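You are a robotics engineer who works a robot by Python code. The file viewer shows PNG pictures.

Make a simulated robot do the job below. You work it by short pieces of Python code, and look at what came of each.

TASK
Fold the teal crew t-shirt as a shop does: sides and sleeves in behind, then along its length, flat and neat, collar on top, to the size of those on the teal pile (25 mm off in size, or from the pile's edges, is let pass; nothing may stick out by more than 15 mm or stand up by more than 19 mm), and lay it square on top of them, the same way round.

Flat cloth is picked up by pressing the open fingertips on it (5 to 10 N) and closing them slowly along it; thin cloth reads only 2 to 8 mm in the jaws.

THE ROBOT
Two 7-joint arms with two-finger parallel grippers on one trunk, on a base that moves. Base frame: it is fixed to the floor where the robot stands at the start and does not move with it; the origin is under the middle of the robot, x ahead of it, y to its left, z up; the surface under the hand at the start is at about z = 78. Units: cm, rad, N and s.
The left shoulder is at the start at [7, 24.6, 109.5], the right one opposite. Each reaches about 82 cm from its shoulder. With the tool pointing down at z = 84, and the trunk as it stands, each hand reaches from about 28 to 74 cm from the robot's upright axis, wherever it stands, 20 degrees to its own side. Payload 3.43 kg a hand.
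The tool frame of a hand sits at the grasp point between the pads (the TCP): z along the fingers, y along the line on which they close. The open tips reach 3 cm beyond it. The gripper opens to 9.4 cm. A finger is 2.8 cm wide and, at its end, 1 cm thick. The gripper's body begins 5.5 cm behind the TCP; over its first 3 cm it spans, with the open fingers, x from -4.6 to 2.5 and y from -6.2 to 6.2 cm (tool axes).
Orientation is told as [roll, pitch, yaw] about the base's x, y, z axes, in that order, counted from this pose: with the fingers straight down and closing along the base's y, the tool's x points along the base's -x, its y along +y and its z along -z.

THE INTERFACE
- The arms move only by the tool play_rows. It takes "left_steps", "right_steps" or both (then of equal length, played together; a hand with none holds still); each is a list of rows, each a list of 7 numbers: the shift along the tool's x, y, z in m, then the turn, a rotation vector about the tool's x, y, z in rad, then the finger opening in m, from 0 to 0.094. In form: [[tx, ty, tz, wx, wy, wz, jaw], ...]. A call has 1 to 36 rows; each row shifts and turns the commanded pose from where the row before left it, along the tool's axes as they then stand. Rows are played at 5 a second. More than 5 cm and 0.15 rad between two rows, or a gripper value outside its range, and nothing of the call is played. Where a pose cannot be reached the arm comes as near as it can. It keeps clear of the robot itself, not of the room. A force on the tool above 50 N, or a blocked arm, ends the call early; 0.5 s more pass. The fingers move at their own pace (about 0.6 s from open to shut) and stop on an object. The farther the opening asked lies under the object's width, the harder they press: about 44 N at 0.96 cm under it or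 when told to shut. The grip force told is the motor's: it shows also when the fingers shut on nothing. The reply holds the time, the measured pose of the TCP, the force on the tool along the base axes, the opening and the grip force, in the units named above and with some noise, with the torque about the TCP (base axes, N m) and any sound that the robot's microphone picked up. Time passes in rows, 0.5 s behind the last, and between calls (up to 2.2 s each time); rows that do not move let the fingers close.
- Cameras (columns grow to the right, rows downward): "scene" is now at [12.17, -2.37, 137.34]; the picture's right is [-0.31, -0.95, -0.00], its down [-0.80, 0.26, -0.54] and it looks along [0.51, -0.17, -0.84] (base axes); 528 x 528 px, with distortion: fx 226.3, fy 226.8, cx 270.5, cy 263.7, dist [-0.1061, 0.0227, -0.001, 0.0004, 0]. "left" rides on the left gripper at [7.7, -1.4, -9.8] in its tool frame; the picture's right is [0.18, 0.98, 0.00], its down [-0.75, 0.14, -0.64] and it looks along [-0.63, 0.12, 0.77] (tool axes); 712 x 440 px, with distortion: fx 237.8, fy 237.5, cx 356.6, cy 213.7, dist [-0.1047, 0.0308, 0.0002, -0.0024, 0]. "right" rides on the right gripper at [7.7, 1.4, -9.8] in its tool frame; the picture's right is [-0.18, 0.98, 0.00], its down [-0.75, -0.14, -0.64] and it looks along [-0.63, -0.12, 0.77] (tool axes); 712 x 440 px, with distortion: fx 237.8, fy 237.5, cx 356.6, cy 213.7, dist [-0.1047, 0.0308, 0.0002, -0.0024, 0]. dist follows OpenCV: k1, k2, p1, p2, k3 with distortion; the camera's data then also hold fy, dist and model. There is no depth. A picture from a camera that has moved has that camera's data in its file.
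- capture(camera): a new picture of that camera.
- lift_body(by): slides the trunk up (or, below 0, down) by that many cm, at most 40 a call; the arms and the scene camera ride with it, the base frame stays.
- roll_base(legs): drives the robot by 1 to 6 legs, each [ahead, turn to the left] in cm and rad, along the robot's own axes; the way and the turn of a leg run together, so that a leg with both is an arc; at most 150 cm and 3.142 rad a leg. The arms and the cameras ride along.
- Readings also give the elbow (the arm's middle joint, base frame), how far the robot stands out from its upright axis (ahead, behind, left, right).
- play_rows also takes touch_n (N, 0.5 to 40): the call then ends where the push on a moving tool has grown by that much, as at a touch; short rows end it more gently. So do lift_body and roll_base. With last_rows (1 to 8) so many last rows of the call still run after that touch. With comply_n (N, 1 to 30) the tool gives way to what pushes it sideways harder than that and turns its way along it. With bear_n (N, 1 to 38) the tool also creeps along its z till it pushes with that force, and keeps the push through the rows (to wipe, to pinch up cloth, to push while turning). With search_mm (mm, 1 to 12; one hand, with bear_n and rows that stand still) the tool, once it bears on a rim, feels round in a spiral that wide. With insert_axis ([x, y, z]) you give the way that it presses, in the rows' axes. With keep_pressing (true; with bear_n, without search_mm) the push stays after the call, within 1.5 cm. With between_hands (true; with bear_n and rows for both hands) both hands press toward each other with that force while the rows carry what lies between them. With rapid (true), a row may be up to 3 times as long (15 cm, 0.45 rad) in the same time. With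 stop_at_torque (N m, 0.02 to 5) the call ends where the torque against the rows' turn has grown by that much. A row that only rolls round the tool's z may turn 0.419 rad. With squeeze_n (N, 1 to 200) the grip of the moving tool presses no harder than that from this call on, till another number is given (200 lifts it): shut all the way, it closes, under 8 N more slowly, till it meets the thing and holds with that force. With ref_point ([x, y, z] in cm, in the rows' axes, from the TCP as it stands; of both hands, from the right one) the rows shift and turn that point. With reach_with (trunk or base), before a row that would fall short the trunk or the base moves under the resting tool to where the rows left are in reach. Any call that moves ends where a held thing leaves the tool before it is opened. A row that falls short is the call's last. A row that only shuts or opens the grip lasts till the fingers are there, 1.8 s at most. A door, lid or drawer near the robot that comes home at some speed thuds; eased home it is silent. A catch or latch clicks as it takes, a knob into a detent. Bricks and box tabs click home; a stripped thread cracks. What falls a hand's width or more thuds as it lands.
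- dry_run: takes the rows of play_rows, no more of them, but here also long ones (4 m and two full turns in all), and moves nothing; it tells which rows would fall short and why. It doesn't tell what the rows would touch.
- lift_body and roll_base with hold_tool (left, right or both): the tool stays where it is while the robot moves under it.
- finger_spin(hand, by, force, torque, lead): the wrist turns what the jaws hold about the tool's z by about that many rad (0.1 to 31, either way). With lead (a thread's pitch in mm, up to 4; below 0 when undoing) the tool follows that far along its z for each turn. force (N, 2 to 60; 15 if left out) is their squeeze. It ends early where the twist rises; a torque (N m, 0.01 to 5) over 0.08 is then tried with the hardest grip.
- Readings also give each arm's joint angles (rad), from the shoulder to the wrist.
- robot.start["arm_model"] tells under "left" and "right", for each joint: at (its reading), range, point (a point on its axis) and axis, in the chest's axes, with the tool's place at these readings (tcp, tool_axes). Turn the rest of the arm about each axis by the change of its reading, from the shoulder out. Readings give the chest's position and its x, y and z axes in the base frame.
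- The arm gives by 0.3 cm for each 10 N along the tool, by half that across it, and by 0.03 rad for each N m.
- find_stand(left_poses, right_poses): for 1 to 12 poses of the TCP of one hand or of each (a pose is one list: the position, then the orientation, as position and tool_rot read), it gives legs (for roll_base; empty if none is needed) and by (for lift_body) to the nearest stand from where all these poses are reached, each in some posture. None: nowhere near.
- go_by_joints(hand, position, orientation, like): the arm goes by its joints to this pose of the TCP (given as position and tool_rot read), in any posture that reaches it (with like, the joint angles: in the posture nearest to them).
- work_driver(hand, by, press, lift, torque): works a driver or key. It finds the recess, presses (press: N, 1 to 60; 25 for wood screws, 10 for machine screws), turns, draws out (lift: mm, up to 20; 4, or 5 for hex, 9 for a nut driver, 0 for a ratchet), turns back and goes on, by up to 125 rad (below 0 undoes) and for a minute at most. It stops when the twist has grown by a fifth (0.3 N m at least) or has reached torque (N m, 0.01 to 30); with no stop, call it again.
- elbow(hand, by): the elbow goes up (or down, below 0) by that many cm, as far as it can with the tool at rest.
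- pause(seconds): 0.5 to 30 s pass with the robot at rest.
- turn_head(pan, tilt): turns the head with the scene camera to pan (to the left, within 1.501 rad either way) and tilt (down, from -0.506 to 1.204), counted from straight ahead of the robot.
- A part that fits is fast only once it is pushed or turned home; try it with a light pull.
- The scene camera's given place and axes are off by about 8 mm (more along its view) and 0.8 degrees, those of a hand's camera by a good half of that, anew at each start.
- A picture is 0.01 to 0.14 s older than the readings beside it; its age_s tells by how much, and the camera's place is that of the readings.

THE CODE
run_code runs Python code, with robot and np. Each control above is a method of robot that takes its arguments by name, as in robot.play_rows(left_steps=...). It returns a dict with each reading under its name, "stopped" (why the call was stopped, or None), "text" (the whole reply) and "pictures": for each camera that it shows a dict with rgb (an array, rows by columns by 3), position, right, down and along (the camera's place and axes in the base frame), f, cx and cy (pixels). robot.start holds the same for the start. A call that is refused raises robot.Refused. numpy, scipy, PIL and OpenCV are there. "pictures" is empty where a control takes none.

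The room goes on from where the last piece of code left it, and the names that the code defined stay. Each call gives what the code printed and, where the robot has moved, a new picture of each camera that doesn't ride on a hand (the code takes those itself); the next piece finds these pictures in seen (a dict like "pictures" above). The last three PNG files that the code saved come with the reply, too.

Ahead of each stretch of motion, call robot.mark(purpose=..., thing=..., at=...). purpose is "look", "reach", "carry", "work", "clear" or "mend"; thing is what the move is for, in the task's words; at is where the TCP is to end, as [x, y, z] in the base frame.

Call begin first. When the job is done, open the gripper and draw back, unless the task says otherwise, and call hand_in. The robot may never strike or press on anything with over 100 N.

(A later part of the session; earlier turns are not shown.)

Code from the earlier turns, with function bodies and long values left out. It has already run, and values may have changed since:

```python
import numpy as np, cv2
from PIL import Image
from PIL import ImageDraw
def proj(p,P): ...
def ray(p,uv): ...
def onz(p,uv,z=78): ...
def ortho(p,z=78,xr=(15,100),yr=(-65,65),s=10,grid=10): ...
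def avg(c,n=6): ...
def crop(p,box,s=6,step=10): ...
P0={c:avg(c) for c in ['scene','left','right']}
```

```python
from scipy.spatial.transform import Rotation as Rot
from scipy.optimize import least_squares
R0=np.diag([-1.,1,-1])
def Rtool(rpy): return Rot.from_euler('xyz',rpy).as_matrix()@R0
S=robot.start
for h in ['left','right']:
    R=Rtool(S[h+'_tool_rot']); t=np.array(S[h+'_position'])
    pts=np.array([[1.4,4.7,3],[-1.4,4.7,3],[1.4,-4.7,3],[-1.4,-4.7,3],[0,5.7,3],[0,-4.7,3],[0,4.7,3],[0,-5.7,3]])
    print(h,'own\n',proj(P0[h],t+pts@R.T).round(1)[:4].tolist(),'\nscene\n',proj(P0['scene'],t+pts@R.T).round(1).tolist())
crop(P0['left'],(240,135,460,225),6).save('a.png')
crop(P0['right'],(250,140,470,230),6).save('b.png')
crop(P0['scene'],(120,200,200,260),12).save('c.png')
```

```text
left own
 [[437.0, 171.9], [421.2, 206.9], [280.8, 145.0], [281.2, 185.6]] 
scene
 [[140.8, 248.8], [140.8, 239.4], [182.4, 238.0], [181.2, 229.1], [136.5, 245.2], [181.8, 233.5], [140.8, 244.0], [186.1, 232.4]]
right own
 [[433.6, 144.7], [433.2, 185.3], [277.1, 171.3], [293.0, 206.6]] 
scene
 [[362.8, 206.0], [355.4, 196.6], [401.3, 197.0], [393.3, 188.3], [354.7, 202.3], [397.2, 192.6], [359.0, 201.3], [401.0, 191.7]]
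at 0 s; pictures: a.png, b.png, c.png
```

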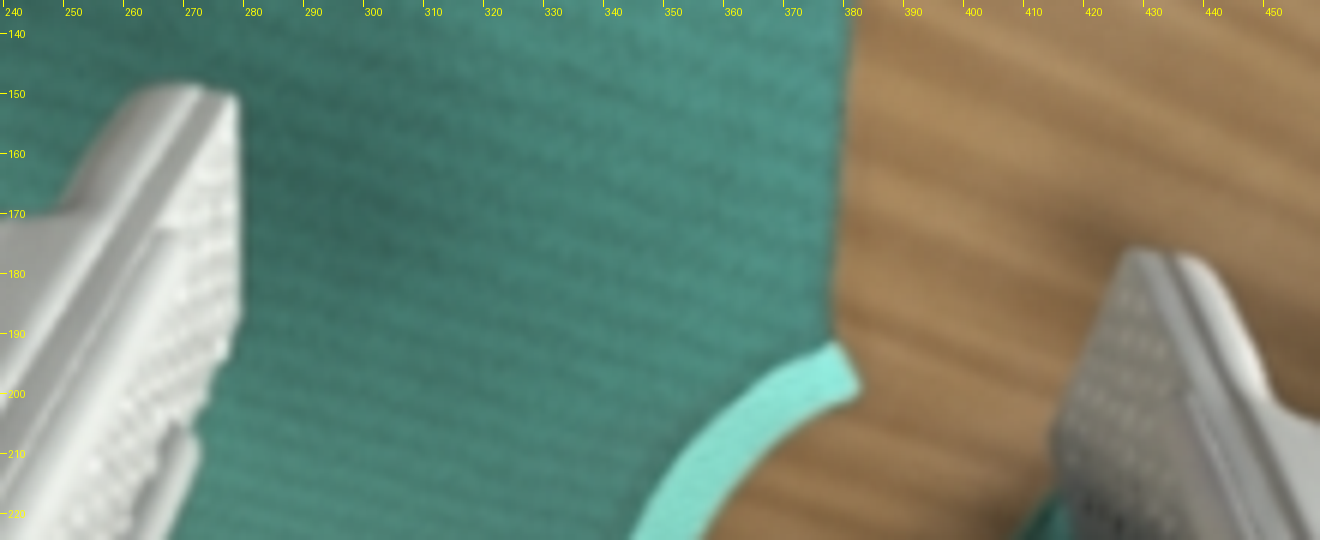

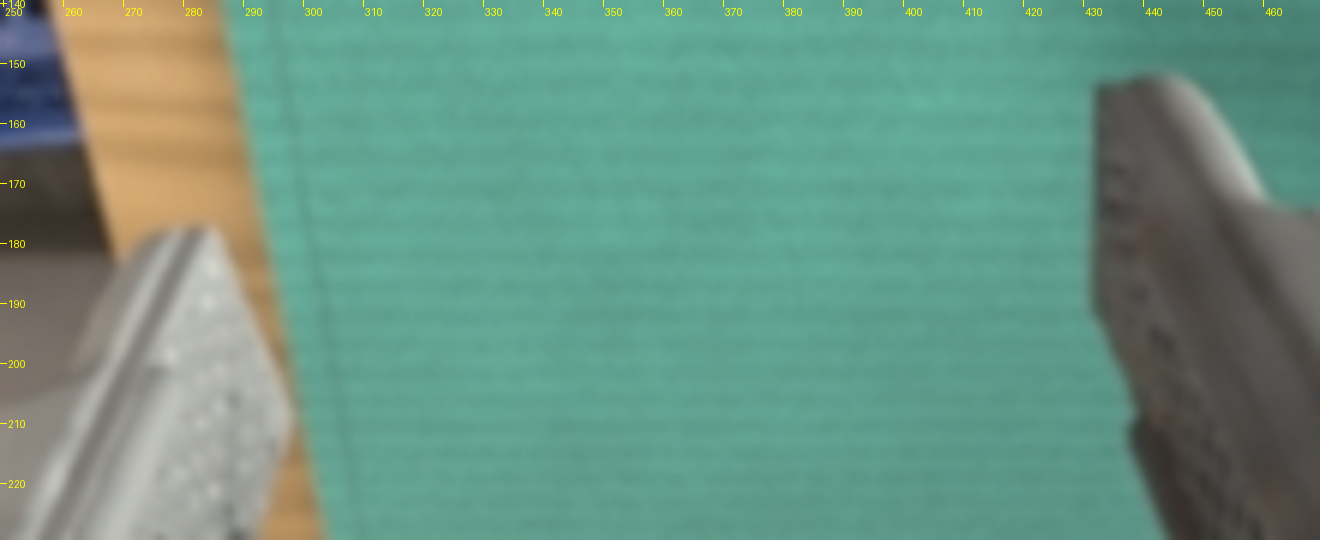

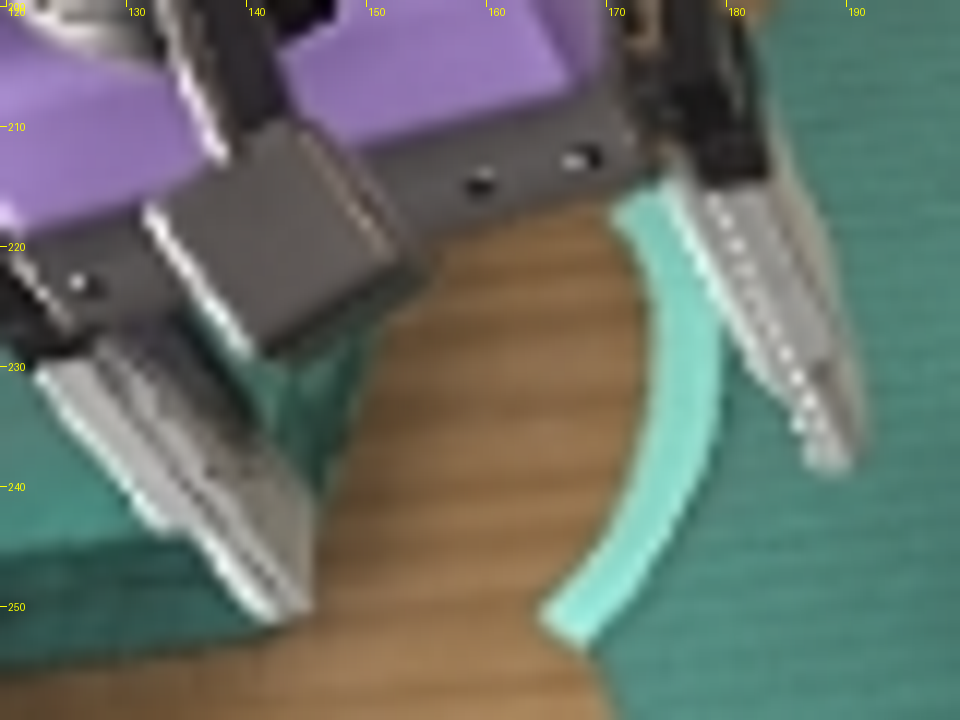

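```python
obs={'armN':dict(scene=(256.5,285.8),right=(522,90.8),left=(213.9,14.5)),
'slN':dict(scene=(264.8,299.2),right=(521.5,59.2)),
'hemN':dict(scene=(388.7,267.2),right=(277.3,88)),
'tNR':dict(scene=(418.8,292.8),right=(226.8,16.7)),
'shN':dict(scene=(178.9,283.1),right=(630.3,116.5),left=(382.9,114.3)),
'cNo':dict(scene=(168,253.6),right=(608.8,173.3),left=(379.1,191.1)),
'cNi':dict(scene=(164.3,250.9),right=(610.8,179.5),left=(383.3,200.1)),
'cFo':dict(right=(563.7,232.3),left=(343.9,256.3)),
'cFi':dict(scene=(170.3,217.2),right=(571.8,228.8),left=(352.9,253.5)),
'tNL':dict(scene=(22.3,344.9),left=(677,142.3)),
'hemF':dict(scene=(340.5,171.2)),'armF':dict(scene=(244.5,179.7)),'slF':dict(scene=(247.7,171.7)),'tFR':dict(scene=(342.8,155.5)),
'tipF':dict(scene=(216.5,163.9)),'shF':dict(scene=(190.1,191.3))}
fing=[('left','left',1,1,(427.7,175.9)),('left','left',-1,1,(414.5,206.9)),('left','left',1,-1,(279,150)),('left','left',-1,-1,(279.7,187)),
('right','right',1,1,(432.2,153.3)),('right','right',-1,1,(431.3,191)),('right','right',1,-1,(285.3,177)),('right','right',-1,-1,(298.7,208)),
('scene','left',1,1,(145.4,250.3)),('scene','left',-1,1,(145.5,241.5)),('scene','left',1,-1,(186.5,238.6)),('scene','right',1,-1,(409.5,195.8)),('scene','right',-1,-1,(401.5,187.8))]
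def corr(p,d):
    q=dict(p); B=np.stack([p['right'],p['down'],p['along']],1)
    q['position']=p['position']+B@d[:3]; B2=B@Rot.from_rotvec(d[3:]).as_matrix()
    q['right'],q['down'],q['along']=B2.T; return q
names=list(obs); cams=['scene','left','right']
def unpack(x):
    return {c:x[6*i:6*i+6] for i,c in enumerate(cams)},x[18],x[19:22],x[22:].reshape(-1,2)
def res(x):
    D,zt,fg,XY=unpack(x); Q={c:corr(P0[c],D[c]) for c in cams}; r=[]
    for c in cams:
        k=1 if c=='scene' else .6
        r+=list(D[c][:3]/(k*np.array([.5,.5,.8])))+list(D[c][3:]/(k*.009))
    r+=[(zt-78)/.6,(fg[0]-1.3)/.2,(fg[1]-4.7)/.1,(fg[2]-3)/.1]
    for n,xy in zip(names,XY):
        z=zt+(0 if n[0]=='t' and n[1] in 'NF' else .25)
        for c,uv in obs[n].items(): r+=list((proj(Q[c],[*xy,z])-uv)/.7)
    for c,h,sx,sy,uv in fing:
        Pw=np.array(S[h+'_position'])+Rtool(S[h+'_tool_rot'])@np.array([sx*fg[0],sy*fg[1],fg[2]])
        r+=list((proj(Q[c],Pw)-uv)/1.0)
    X=dict(zip(names,XY))
    def perp(a,b,c): 
        u=X[a]-X[b];v=X[c]-X[b]; return u@v/np.linalg.norm(u)/np.linalg.norm(v)/.004
    r+=[perp('tNL','tNR','tFR'),perp('armN','hemN','hemF'),perp('armF','hemF','hemN')]
    return np.array(r)
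x0=np.r_[np.zeros(18),78,1.3,4.7,3,np.concatenate([onz(P0[list(obs[n])[0]],list(obs[n].values())[0])[0,:2] for n in names])]
sol=least_squares(res,x0); CAL,zt,fg,XY=unpack(sol.x)
print(sol.cost,np.abs(sol.fun).max(),CAL,zt,fg)
X=dict(zip(names,XY))
d=X['tNL']-X['tNR']; TH=np.arctan2(d[1],d[0])-np.pi/2; print('table yaw',TH,np.degrees(TH))
Rt=np.array([[np.cos(TH),-np.sin(TH)],[np.sin(TH),np.cos(TH)]])
for n in names: print(n,X[n].round(1),(Rt.T@X[n]).round(1))
```

```text
14.008494031558278 1.8311263320641407 {'scene': array([-0.50077598, -0.0899992 ,  0.80311796,  0.00307497, -0.01648014,
        0.00454246]), 'left': array([ 0.33617879, -0.05137365, -0.50878356,  0.00184875, -0.00069845,
       -0.0031868 ]), 'right': array([-1.78387043e-01, -1.38644001e-01, -7.51196660e-01,  5.40576523e-03,
        2.11342692e-05, -7.31485333e-03])} 77.43214080872848 [1.3239821  4.64433664 3.00386502]
table yaw -0.17294349322920155 -9.908932256282577
armN [43.5 -6.3] [43.9  1.2]
slN [38.5 -7.6] [39.2 -0.8]
hemN [ 36.4 -47.5] [ 44.  -40.5]
tNR [ 25.6 -51.3] [ 34.1 -46.1]
shN [51.2 15.4] [47.8 24. ]
cNo [63.8 18. ] [59.8 28.7]
cNi [65.6 19.3] [61.3 30.2]
cFo [81.9 14.8] [78.1 28.6]
cFi [80.7 16.5] [76.6 30.1]
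tNL [45.5 62.7] [34.1 69.6]
hemF [ 85. -56.] [ 93.4 -40.5]
armF [ 92.2 -15.2] [93.4  0.9]
slF [ 97.3 -17.9] [98.9 -0.9]
tFR [ 96.  -63.5] [105.5 -46. ]
tipF [108.  -6.] [107.4  12.7]
shF [92.9  7.5] [90.2 23.4]
at 0 s; pictures: none, as the robot has not moved
```

```python
ZT=77.45
Rt3=np.eye(3); Rt3[:2,:2]=Rt
def T2B(p): return np.asarray(p,float)@Rt3.T
def B2T(p): return np.asarray(p,float)@Rt3
def cal(p,c): return corr(p,CAL[c])
def orthoT(p,z=None,ur=(25,115),vr=(-52,76),s=10,grid=10,marks=()):
    z=ZT+.25 if z is None else z
    xs=ur[1]-(np.arange(int((ur[1]-ur[0])*s))+.5)/s; ys=vr[1]-(np.arange(int((vr[1]-vr[0])*s))+.5)/s
    Y,X_=np.meshgrid(ys,xs)
    W=T2B(np.stack([X_,Y,np.full_like(X_,z)],-1))
    uv=proj(p,W); d=W-p['position']; zz=d@p['along']; r2=((d@p['right'])**2+(d@p['down'])**2)/np.maximum(zz,1e-3)**2
    uv[r2>6]=np.nan
    uv=np.nan_to_num(uv,nan=-10).astype(np.float32)
    im=Image.fromarray(cv2.remap(p['rgb'],uv[...,0],uv[...,1],cv2.INTER_CUBIC))
    d=ImageDraw.Draw(im,'RGBA')
    if grid:
        for x in np.arange(np.ceil(ur[0]/grid)*grid,ur[1],grid):
            v=(ur[1]-x)*s; d.line([(0,v),(im.width,v)],fill=(255,255,255,55)); d.text((2,v-11),f'{x:g}',fill=(255,255,0))
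        for y in np.arange(np.ceil(vr[0]/grid)*grid,vr[1],grid):
            u=(vr[1]-y)*s; d.line([(u,0),(u,im.height)],fill=(255,255,255,55)); d.text((u+2,2),f'{y:g}',fill=(255,255,0))
    for m in marks:
        pts=[((vr[1]-b)*s,(ur[1]-a)*s) for a,b in m]
        if len(pts)==1: d.ellipse([pts[0][0]-3,pts[0][1]-3,pts[0][0]+3,pts[0][1]+3],outline=(255,0,0))
        else: d.line(pts,fill=(255,0,0,200))
    return im
Q0={c:cal(P0[c],c) for c in cams}
def tri(*pu):
    A=np.zeros((3,3));b=np.zeros(3)
    for p,uv in pu:
        d=ray(p,uv)[0]; d/=np.linalg.norm(d); M=np.eye(3)-np.outer(d,d); A+=M; b+=M@p['position']
    x=np.linalg.solve(A,b); return B2T(x).round(2),[np.round(np.linalg.norm(proj(p,x)-uv),1) for p,uv in pu]
# print features: centre of the left white oval
print(tri((Q0['scene'],(101.3,215.6)),(Q0['right'],(679.5,242.5))))
def hcat(ims):
    W=sum(i.width for i in ims);H=max(i.height for i in ims);o=Image.new('RGB',(W,H));x=0
    for i in ims:o.paste(i,(x,0));x+=i.width
    return o
orthoT(Q0['scene']).save('a.png')
hcat([orthoT(Q0[c],ZT,(55,112),(30,76),11,5) for c in cams]).save('b.png')
hcat([orthoT(Q0[c],ZT+4.5,(55,112),(30,76),11,5) for c in cams]).save('c.png')
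```

```text
(array([76.35, 53.32, 83.16]), [np.float64(0.2), np.float64(0.3)])
at 0 s; pictures: a.png, b.png, c.png
```

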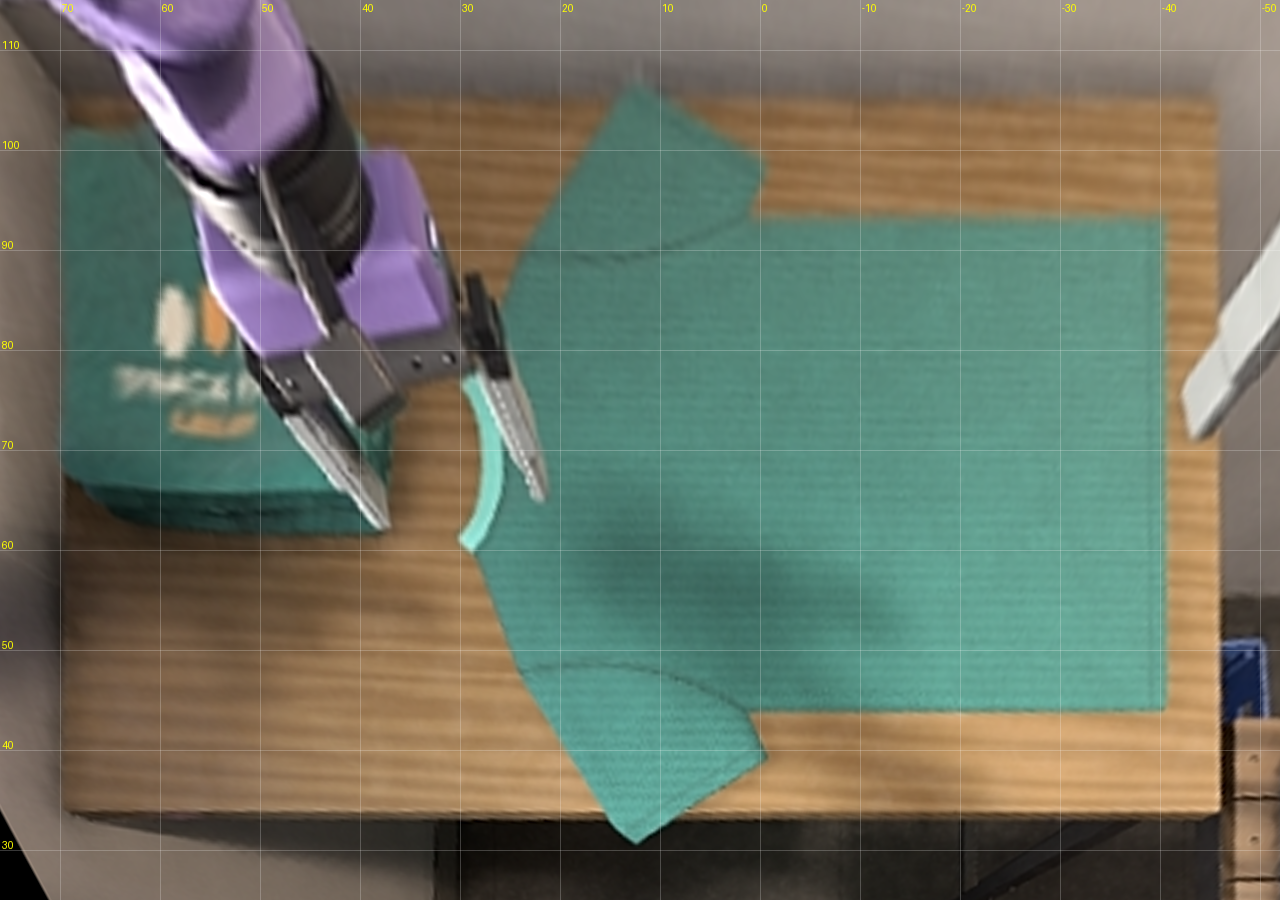

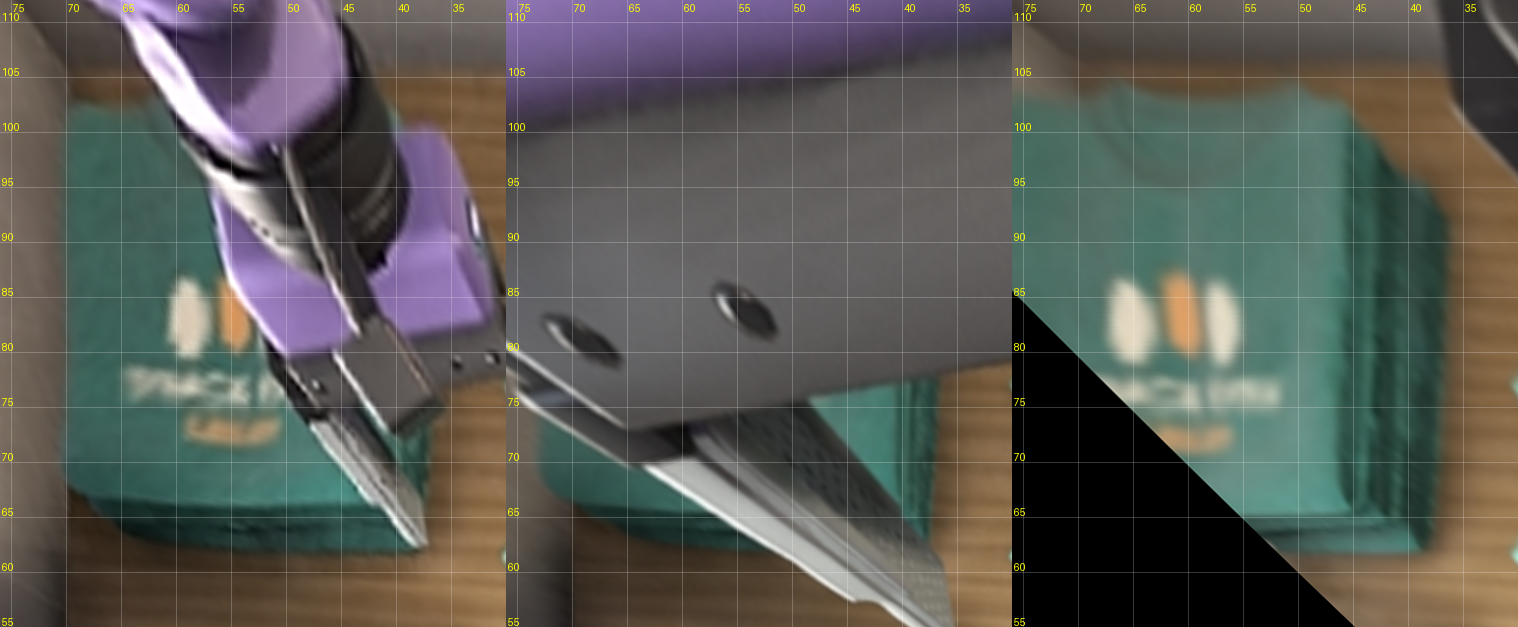

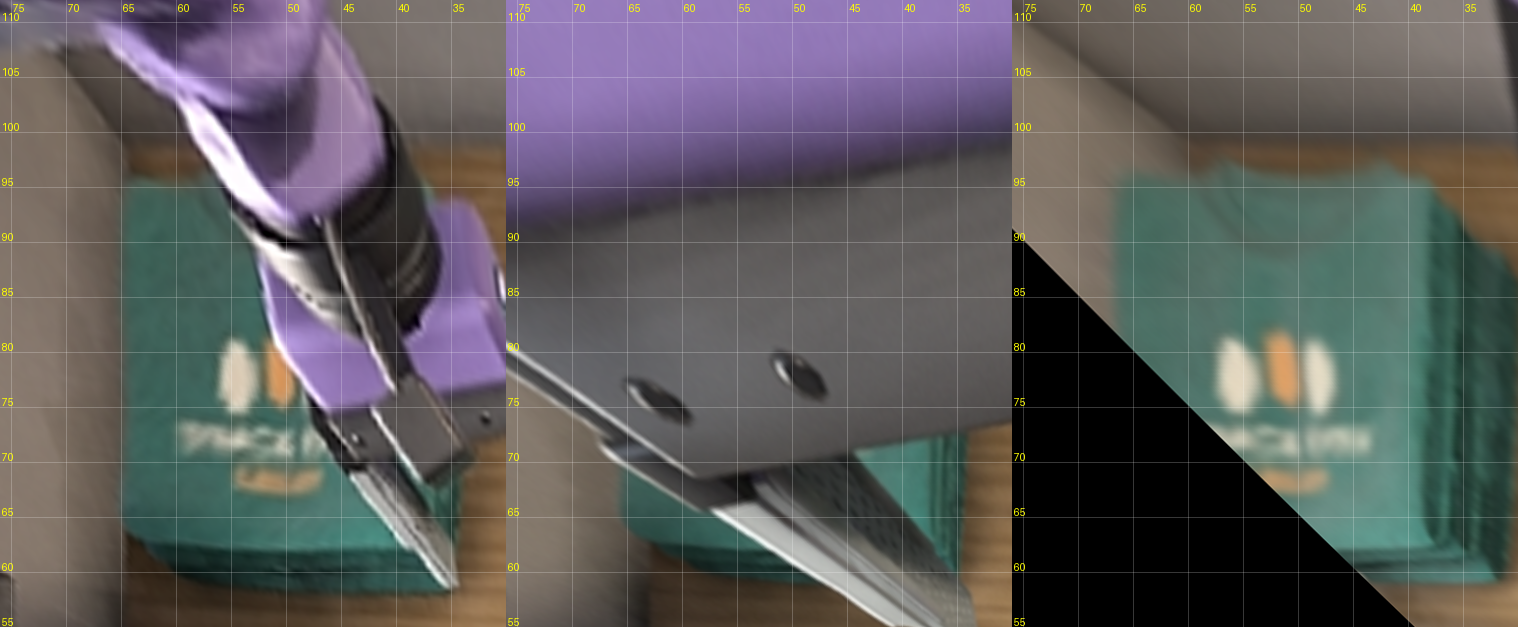

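```python
sc=Q0['scene']
print('leg foot',B2T(onz(sc,(341,347),0)).round(1))
for z in (0,20,30,40): print('base front at z',z,onz(sc,[(283,374),(244,386),(309,385),(229,413)],z).round(1).tolist())
for z in (112,115,118,121): print('chest front at z',z,onz(sc,[(422,343),(300,391),(150,440),(45,475)],z).round(1).tolist())
print('left wall foot',B2T(onz(sc,[(146,340),(135,440)],0)).round(1))
print('back wall foot',B2T(onz(sc,[(400,236),(520,219)],0)).round(1))
def pose(u,v,z,roll=0,pitch=0,yaw=0): return list(T2B([u,v,z]))+[roll,pitch,yaw+TH]
for nm,L,Rr in [('far vert',[pose(100,9,80.5,yaw=-1.57)],[pose(91,-38,80.5,yaw=1.57)]),('far body',[pose(91,9,80.5)],[pose(91,-38,80.5)]),('pile',[pose(92,61,87)],[pose(92,39,87)])]:
    r=robot.find_stand(left_poses=L,right_poses=Rr); print(nm,r['text'])
crop(P0['scene'],(100,290,440,470),4,20).point(lambda v:int(255*(v/255)**.55)).save('a.png')
hcat([orthoT(Q0[c],ZT+5.6,(55,102),(30,70),14,5) for c in ['scene','right']]).save('b.png')
```

```text
leg foot [[ 36.5 -42.8   0. ]]
base front at z 0 [[25.6, -11.1, 0.0], [26.2, 11.3, 0.0], [15.7, -22.7, 0.0], [15.7, 22.3, 0.0]]
base front at z 20 [[23.7, -9.8, 20.0], [24.3, 9.3, 20.0], [15.3, -19.7, 20.0], [15.3, 18.7, 20.0]]
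base front at z 30 [[22.8, -9.1, 30.0], [23.3, 8.3, 30.0], [15.1, -18.2, 30.0], [15.1, 16.9, 30.0]]
base front at z 40 [[21.9, -8.5, 40.0], [22.3, 7.4, 40.0], [14.8, -16.7, 40.0], [14.9, 15.1, 40.0]]
chest front at z 112 [[12.9, -19.2, 112.0], [13.1, -4.8, 112.0], [13.1, 10.0, 112.0], [13.1, 19.4, 112.0]]
chest front at z 115 [[12.9, -17.1, 115.0], [13.1, -4.4, 115.0], [13.1, 8.6, 115.0], [13.1, 16.8, 115.0]]
chest front at z 118 [[12.9, -15.0, 118.0], [13.0, -4.1, 118.0], [13.1, 7.1, 118.0], [13.0, 14.2, 118.0]]
chest front at z 121 [[12.9, -12.9, 121.0], [13.0, -3.8, 121.0], [13.0, 5.6, 121.0], [13.0, 11.6, 121.0]]
left wall foot [[56.4 74.2  0. ]
 [ 3.9 74.3  0. ]]
back wall foot [[ 111.1 -115.9    0. ]
 [ 114.3 -242.     0. ]]
far vert legs: [[0.0, -0.464], [33.54, 0.0], [0.0, 0.202]]
by: -10.0
far body legs: [[0.0, -0.464], [33.54, 0.0], [0.0, 0.202]]
by: -10.0
pile legs: [[0.0, 0.675], [48.02, 0.0], [0.0, -0.675]]
by: 0.0
at 0 s; pictures: scene, a.png, b.png
```

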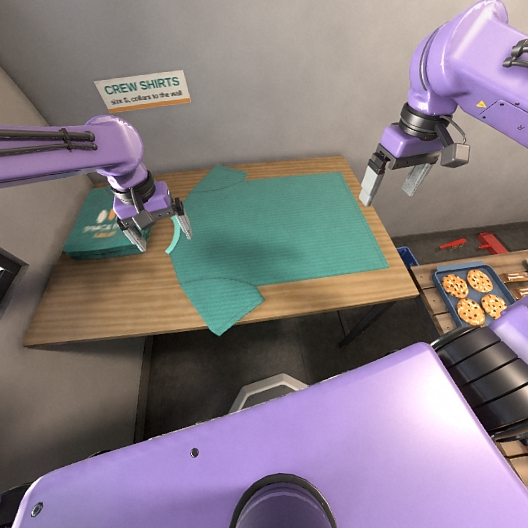

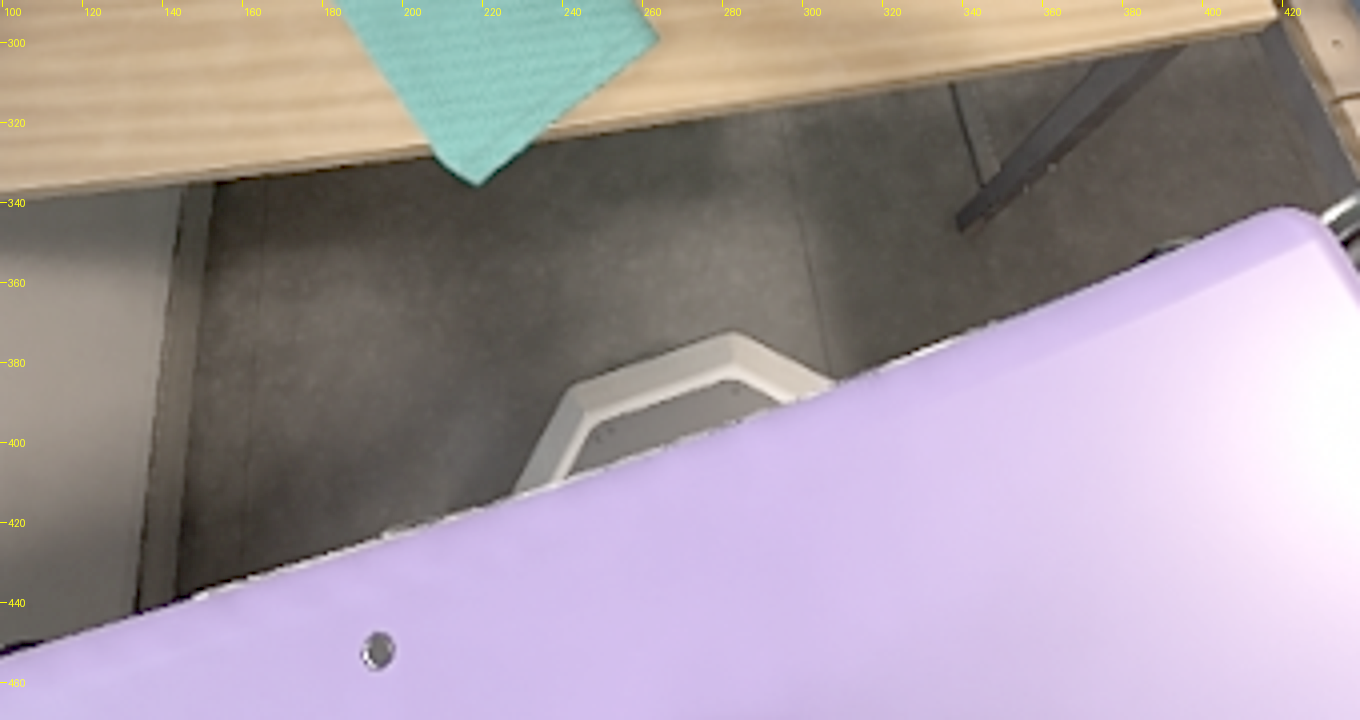

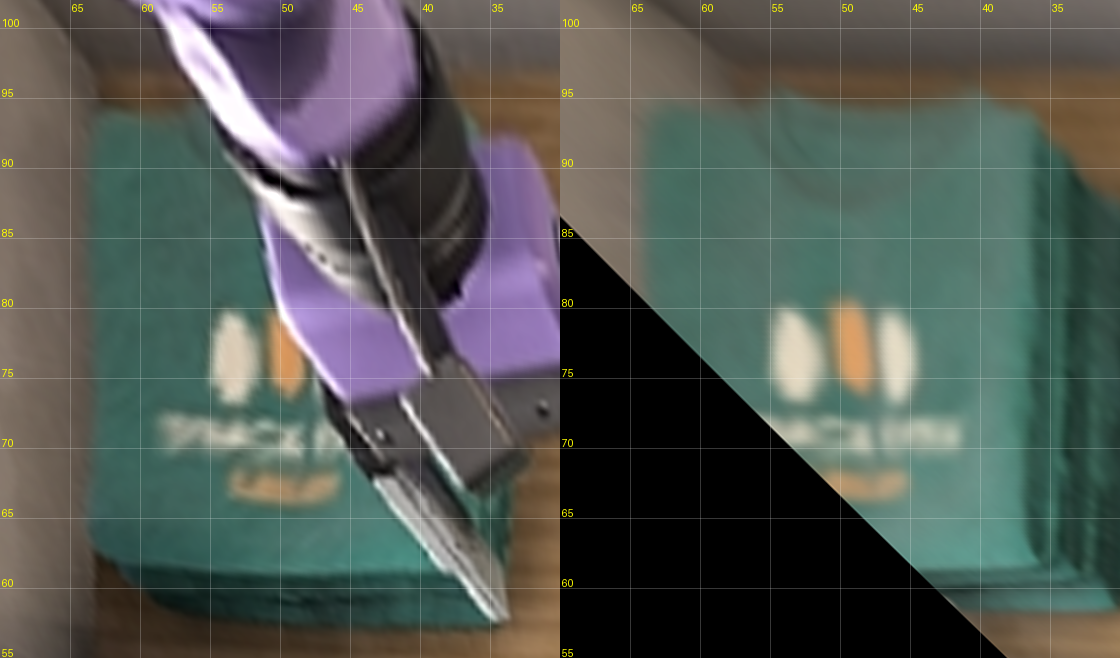

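```python
from scipy.interpolate import CubicSpline, PchipInterpolator
from scipy.spatial.transform import Slerp
ST=dict(robot.start)
def upd(r):
    for k,v in r.items():
        if k not in('pictures',): ST[k]=v
    return r
def RT(yaw=0,tu=0,tv=0):
    # tool orientation in the table frame: yaw about z, then tips leaned toward +u by tu and toward +v by tv (deg)
    return Rt3@Rot.from_euler('x',tv,degrees=True).as_matrix()@Rot.from_euler('y',-tu,degrees=True).as_matrix()@Rot.from_euler('z',yaw,degrees=True).as_matrix()@R0
def cur(h): return np.array(ST[h+'_position'],float),Rtool(ST[h+'_tool_rot'])
def curT(h): return B2T(cur(h)[0])
def torows(p0,Ra,P,Rs,J):
    rows=[]
    for p,R,j in zip(P,Rs,J):
        rows.append([*map(float,Ra.T@(p-p0)/100),*map(float,Rot.from_matrix(Ra.T@R).as_rotvec()),float(np.clip(j/100,0,.094))]); p0,Ra=p,R
    return rows
def ease(n,a=.25):
    t=(np.arange(n)+.5)/n; v=np.minimum(1,np.minimum(t,1-t)/a+.12) if a>0 else np.ones(n); return np.cumsum(v)/v.sum()
JAW={'left':9.4,'right':9.4}
def path(h,wps,n,R=None,jaw=None,ts=None,a=.25,rend=1.,start=None):
    p0,Ra=cur(h) if start is None else start
    pts=np.array([p0]+[T2B(w) for w in wps])
    if ts is None:
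        d=np.r_[0,np.cumsum(np.linalg.norm(np.diff(pts,axis=0),axis=1)+1e-6)]; ts=d/d[-1]
    s=np.clip(ease(n,a),0,1); P=PchipInterpolator(ts,pts)(s)
    if R is None: Rs=[Ra]*n
    elif isinstance(R,list): Rs=Slerp(ts,Rot.from_matrix([Ra]+R))(s).as_matrix()
    else: Rs=Slerp([0,1],Rot.from_matrix([Ra,R]))(np.minimum(1,s/rend)).as_matrix()
    J=[JAW[h] if jaw is None else jaw]*n if not isinstance(jaw,(list,np.ndarray)) else list(jaw)
    rows=torows(p0,Ra,P,Rs,J); A=np.array(rows)
    assert np.linalg.norm(A[:,:3],axis=1).max()<.05 and np.linalg.norm(A[:,3:6],axis=1).max()<.15,(np.linalg.norm(A[:,:3],axis=1).max(),np.linalg.norm(A[:,3:6],axis=1).max())
    return rows
def rep(r):
    print('t',r.get('clock'),'stopped:',r['stopped'])
    for h in('left','right'):
        print(' ',h,'T',curT(h).round(2),'rot',np.round(ST[h+'_tool_rot'],3),'F',B2T(ST[h+'_ft_force']).round(1),'w',ST[h+'_gripper_width'],'g',ST[h+'_gripper_force'],'elb',B2T(ST[h+'_elbow']).round(0),'q',np.round(ST[h+'_joint angles'],2))
    b=ST['robot x, y, heading']; print('  base T',B2T([b[0],b[1],0])[:2].round(1),'head',round(np.degrees(b[2]-TH),1),'chest z',ST['chest position'][2])
def play(L=None,Rr=None,**k):
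    a={}
    if L is not None: a['left_steps']=L; JAW['left']=L[-1][6]*100
    if Rr is not None: a['right_steps']=Rr; JAW['right']=Rr[-1][6]*100
    r=upd(robot.play_rows(**a,**k)); rep(r); return r
def dry(L=None,Rr=None):
    a={}
    if L is not None: a['left_steps']=L
    if Rr is not None: a['right_steps']=Rr
    print(robot.dry_run(**a)['text'])
def way(h,poses):
    p0,Ra=cur(h); return torows(p0,Ra,[T2B(p) for p,_ in poses],[R for _,R in poses],[5]*len(poses))
def mark(purpose,thing,at): robot.mark(purpose=purpose,thing=thing,at=[float(x) for x in T2B(at)])
def shot(c,n=3): return cal(avg(c,n),c)
# own arm model for planning
AM=robot.start['arm_model']
def fk(h,q):
    m=AM[h]; Rm=np.eye(3); t=np.zeros(3); J=[]; Ax=[]
    for qi,q0,p,ax in zip(q,m['at'],m['point'],m['axis']):
        p=np.array(p);ax=np.array(ax)/np.linalg.norm(ax); J.append(Rm@p+t); Ax.append(Rm@ax)
        Ri=Rot.from_rotvec(ax*(qi-q0)).as_matrix(); t=t+Rm@(p-Ri@p); Rm=Rm@Ri
    return Rm@np.array(m['tcp'])+t,Rm@np.array(m['tool_axes']).T,np.array(J),np.array(Ax)
for h in('left',):
    print([round(np.linalg.norm(fk(h,[2,.3,.5,e,0,0,0])[2][5]-fk(h,[2,.3,.5,e,0,0,0])[2][1]),1) for e in(.035,.2,.4,.6,1,1.5,2,2.5)])
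RL,RR=RT(-90),RT(90)
dry(way('left',[((37.5,10.8,80.7),RL),((30,10.8,82),RL),((25,10.8,82),RL),((19.5,10.8,82),RL),((37,10.8,96),RL),((55,10.8,82),RL)]),
    way('right',[((47,-37,80.7),RR),((39.5,-37,82),RR),((34.5,-37,82),RR),((29,-37,82),RR),((37,-37,88),RR),((45,-37,82),RR)]))
```

```text
[np.float64(62.5), np.float64(62.7), np.float64(62.3), np.float64(61.4), np.float64(57.6), np.float64(49.8), np.float64(38.9), np.float64(25.7)]
left hand would fall short: row 4 (row 4: joint 4 at its end (1 is at the shoulder); short by 1.9 cm and 0.0 rad; another posture of the arm reaches the last pose; with reach_with the robot looks for a place from which the rows are in reach)
right hand would fall short: row 4, 5 (row 4: joint 4 at its end (1 is at the shoulder); short by 1.5 cm and 0.0 rad; another posture of the arm reaches the last pose; with reach_with the robot looks for a place from which the rows are in reach)
at 0 s; pictures: scene
```

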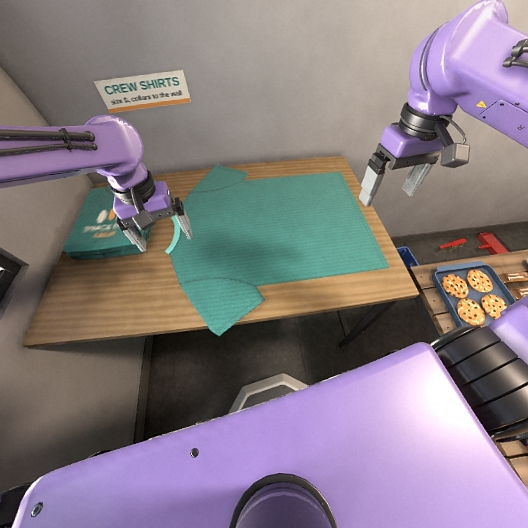

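```python
mark('reach','near sleeve and near hem corner of the teal t-shirt',(37.5,10.8,85))
r=upd(robot.lift_body(by=8,hold_tool='both')); rep(r)
n=18
J=list(np.r_[np.linspace(8.9,4.4,10),[4.4]*(n-10)])
L=path('left',[(39.5,12.5,92),(37.5,10.8,85)],n,RL,J,rend=.95)
Rr=path('right',[(46,-34.5,94),(47,-37,85)],n,RR,J,rend=.95)
dry(L,Rr)
r=play(L,Rr)
print(r['text'])
A={c:shot(c) for c in cams}
hcat([Image.fromarray(A['left']['rgb']),Image.fromarray(A['right']['rgb'])]).save('a.png')
hcat([orthoT(A['left'],None,(25,55),(-5,25),22,5),orthoT(A['right'],None,(32,62),(-48,-18),22,5)]).save('b.png')
```

```text
t 1.7 stopped: None
  left T [ 47.23  19.64 101.32] rot [0.    0.    0.002] F [-0.6 -0.1 -1. ] w 9.4 g 0.1 elb [ 22.  33. 138.] q [ 2.45  0.19  0.54  1.73 -0.3  -1.11  1.02]
  right T [ 44.09 -26.98 110.22] rot [ 0.002 -0.002  0.002] F [-0.2 -0.1 -1.2] w 9.4 g 0.1 elb [ 20. -50. 123.] q [ 2.85  1.38  0.6   2.15 -0.52 -2.12  1.41]
  base T [0.2 0.1] head 9.9 chest z 117.31
every row is in reach
t 5.7 stopped: None
  left T [37.46 10.83 85.08] rot [-0.003  0.    -1.744] F [ 1.2  3.4 -0.2] w 4.41 g 0.1 elb [ 29.  32. 128.] q [ 2.03  0.15  0.74  1.95 -1.08 -0.86 -0.04]
  right T [ 47.06 -37.05  85.06] rot [ 0.    -0.002  1.396] F [ 0.9 -3.9  1.4] w 4.41 g 0.1 elb [ 19. -51. 117.] q [ 2.44  1.54  0.29  1.92 -1.29 -1.4  -0.61]
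  base T [0.2 0.1] head 9.9 chest z 117.49
clock: 5.7
left_position: [38.76, 4.22, 85.08]
left_tool_rot: [-0.003, 0.0, -1.744]
left_ft_force: [1.8, 3.1, -0.2]
left_moment: [-0.32, 0.11, -0.03]
left_gripper_width: 4.41
left_gripper_force: 0.1
left_joint angles: [2.026, 0.152, 0.737, 1.95, -1.077, -0.864, -0.038]
left_elbow: [33.9, 27.0, 128.2]
right_position: [39.98, -44.6, 85.06]
right_tool_rot: [0.0, -0.002, 1.396]
right_ft_force: [0.2, -4.0, 1.4]
right_moment: [0.5, 0.01, 0.0]
right_gripper_width: 4.41
right_gripper_force: 0.1
right_joint angles: [2.445, 1.539, 0.293, 1.92, -1.293, -1.4, -0.609]
right_elbow: [10.3, -53.5, 117.0]
left joints allow a turn about the tool's z of: [3.142, -2.618]
right joints allow a turn about the tool's z of: [3.665, -2.269]
trunk travel left (down, up): [-75.5, 8.5]
robot x, y, heading: [0.22, 0.03, 0.0]
stands out: [46.0, 27.0, 34.0, 60.0]
chest position: [0.01, -0.03, 117.49]
chest axes: [[1.0, 0.0, -0.0001], [0.0, 1.0, 0.0002], [0.0001, -0.0002, 1.0]]
head pan, tilt: [-0.316, 1.002]
at 6 s; pictures: scene, a.png, b.png
```

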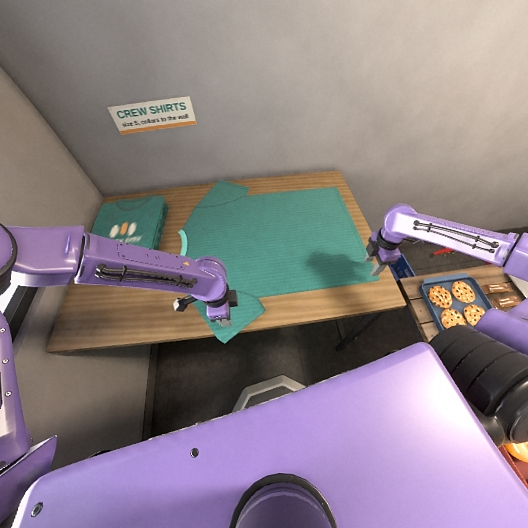

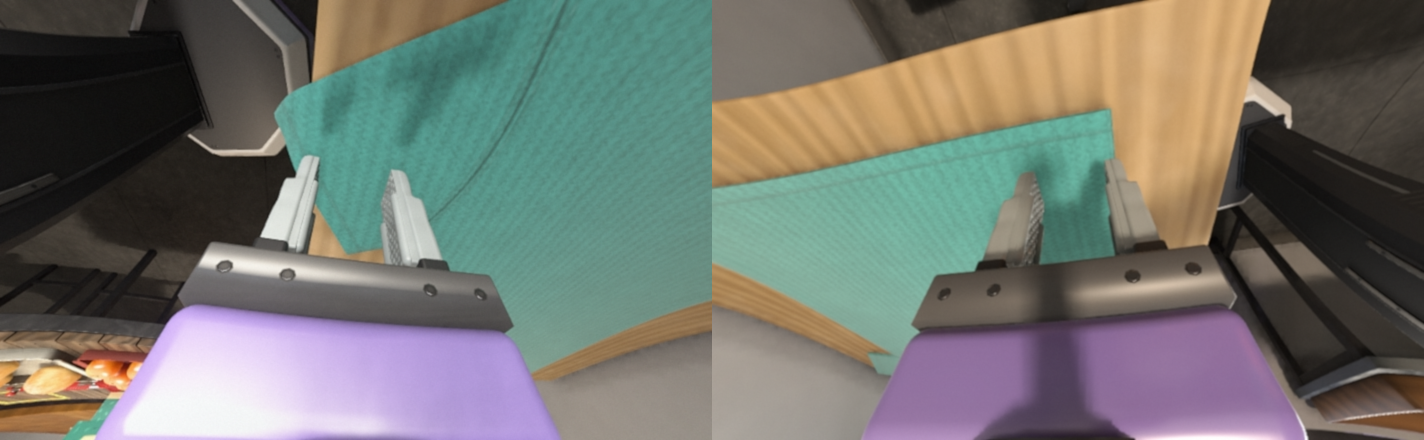

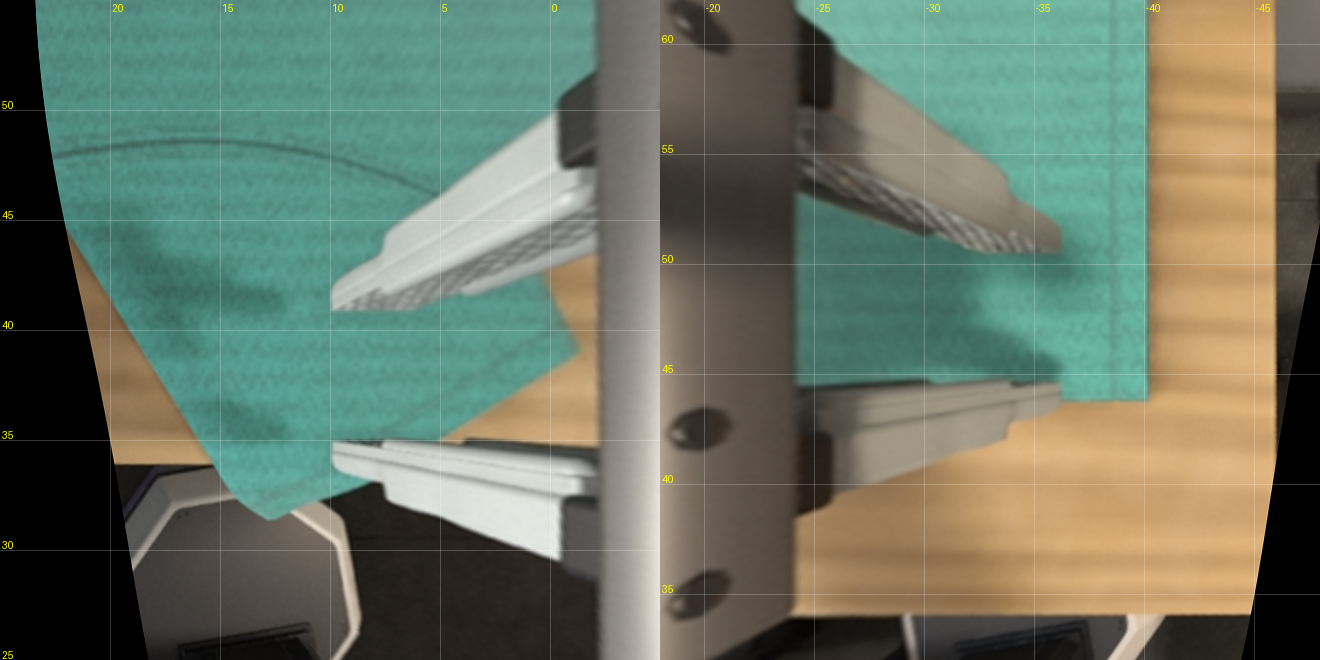

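```python
def still(n,j): return [[0,0,0,0,0,0,j/100]]*n
r=play(path('left',[(37.3,11,81.4)],4,RL),path('right',[(46.9,-37,81.4)],4,RR))
r=play(still(5,4.4),still(5,4.4),bear_n=7,keep_pressing=True)
print([l for l in r['text'].split('\n') if not l.startswith(('left_','right_'))])
def look(name='a.png'):
    global A
    A={c:shot(c) for c in cams}
    hcat([Image.fromarray(A['left']['rgb']),Image.fromarray(A['right']['rgb'])]).save(name)
look()
hcat([orthoT(A['scene'],ZT+z,(55,102),(28,70),14,5) for z in (0,5.6)]).save('b.png')
A1=A
```

```text
t 7.0 stopped: None
  left T [37.31 11.01 81.38] rot [ 0.005 -0.002 -1.744] F [ 2.1  3.6 -0.5] w 4.41 g 0.0 elb [ 30.  32. 126.] q [ 1.94  0.11  0.69  1.91 -1.19 -0.8   0.  ]
  right T [ 46.94 -36.91  81.4 ] rot [ 0.    -0.002  1.396] F [ 0.7 -3.9  1.2] w 4.41 g 0.1 elb [ 23. -50. 120.] q [ 2.31  1.37  0.24  1.87 -1.31 -1.12 -0.67]
  base T [0.2 0.1] head 9.9 chest z 117.49
t 8.3 stopped: None
  left T [37.3  10.99 81.23] rot [ 0.005  0.    -1.744] F [1.4 4.5 7.5] w 4.41 g 0.0 elb [ 30.  32. 126.] q [ 1.94  0.11  0.69  1.9  -1.19 -0.8   0.  ]
  right T [ 46.9  -36.92  81.21] rot [-0.005 -0.002  1.396] F [ 0.3 -4.3  6.3] w 4.41 g 0.2 elb [ 23. -50. 120.] q [ 2.3   1.36  0.24  1.87 -1.31 -1.11 -0.68]
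  base T [0.2 0.1] head 9.9 chest z 117.49
['clock: 8.3', "left joints allow a turn about the tool's z of: [3.142, -2.618]", "right joints allow a turn about the tool's z of: [5.585, -2.269]", 'trunk travel left (down, up): [-75.5, 8.5]', 'robot x, y, heading: [0.22, 0.03, 0.0]', 'stands out: [46.0, 27.0, 33.0, 60.0]', 'chest position: [-0.1, 0.02, 117.49]', 'chest axes: [[1.0, 0.0001, 0.0009], [-0.0001, 1.0, -0.0003], [-0.0009, 0.0003, 1.0]]', 'head pan, tilt: [-0.316, 1.002]']
at 9 s; pictures: scene, a.png, b.png
```

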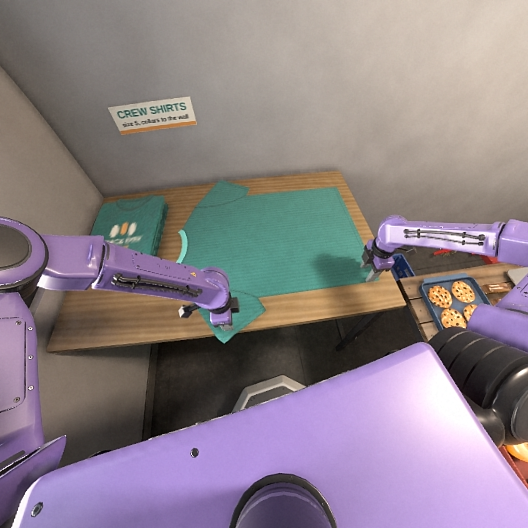

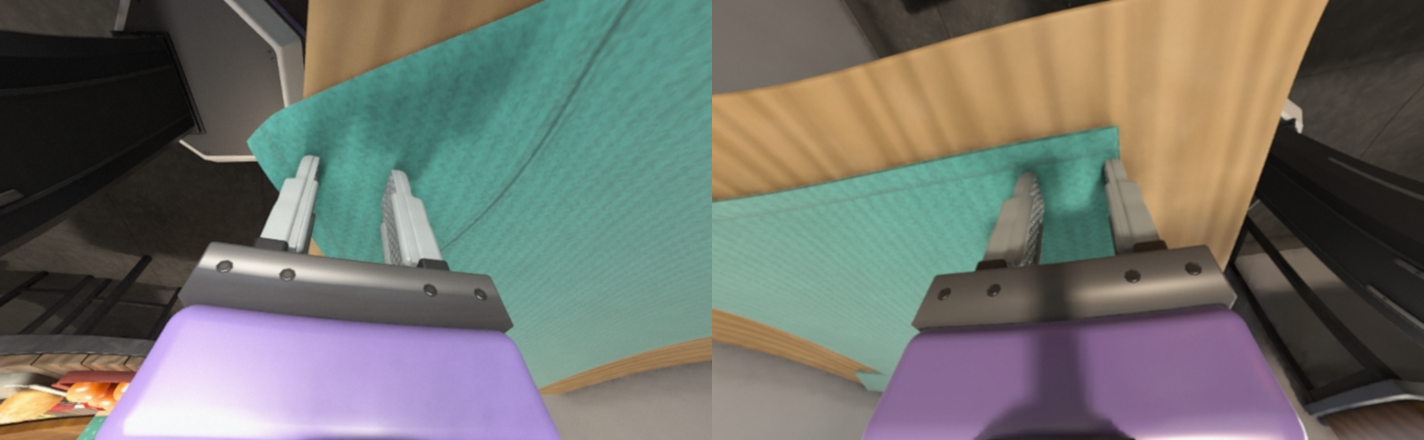

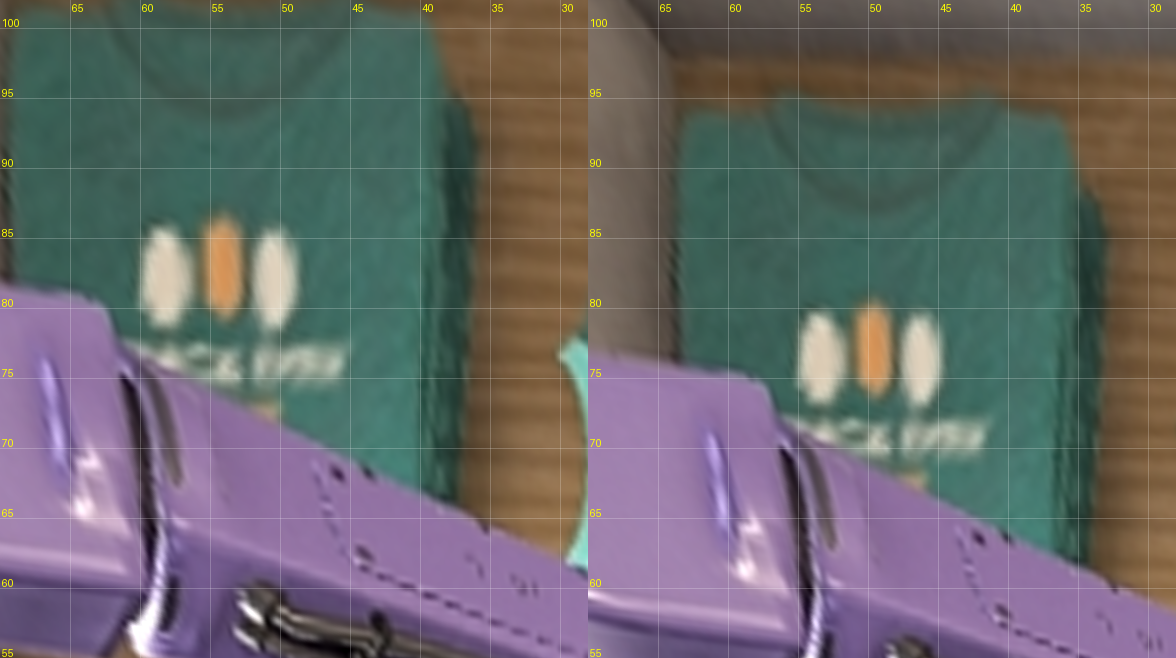

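```python
def closing(j0,step=.5,shift=0.,hold=2):
    js=list(np.arange(j0-step,0.25,-step))+[0.]
    rows=[];pj=j0
    for j in js:
        rows.append([0,shift*(pj-j)/200,0,0,0,0,float(j)/100]); pj=j
    return rows+[[0,0,0,0,0,0,0.]]*hold
mark('work','near side of the teal t-shirt',(37.3,11,81.2))
r=play(closing(4.4),closing(4.4),bear_n=7)
look()
```

```text
t 26.1 stopped: None
  left T [37.33 10.99 81.23] rot [ 0.003  0.    -1.745] F [1.6 4.1 6.8] w 0.47 g 7.6 elb [ 30.  31. 126.] q [ 1.94  0.1   0.68  1.9  -1.18 -0.79 -0.01]
  right T [ 46.89 -36.88  81.22] rot [-0.007  0.002  1.4  ] F [ 1.4 -4.2  6.9] w 0.39 g 28.3 elb [ 23. -50. 120.] q [ 2.31  1.36  0.23  1.87 -1.32 -1.1  -0.67]
  base T [0.2 0.1] head 9.9 chest z 117.48
at 26 s; pictures: scene, a.png
```

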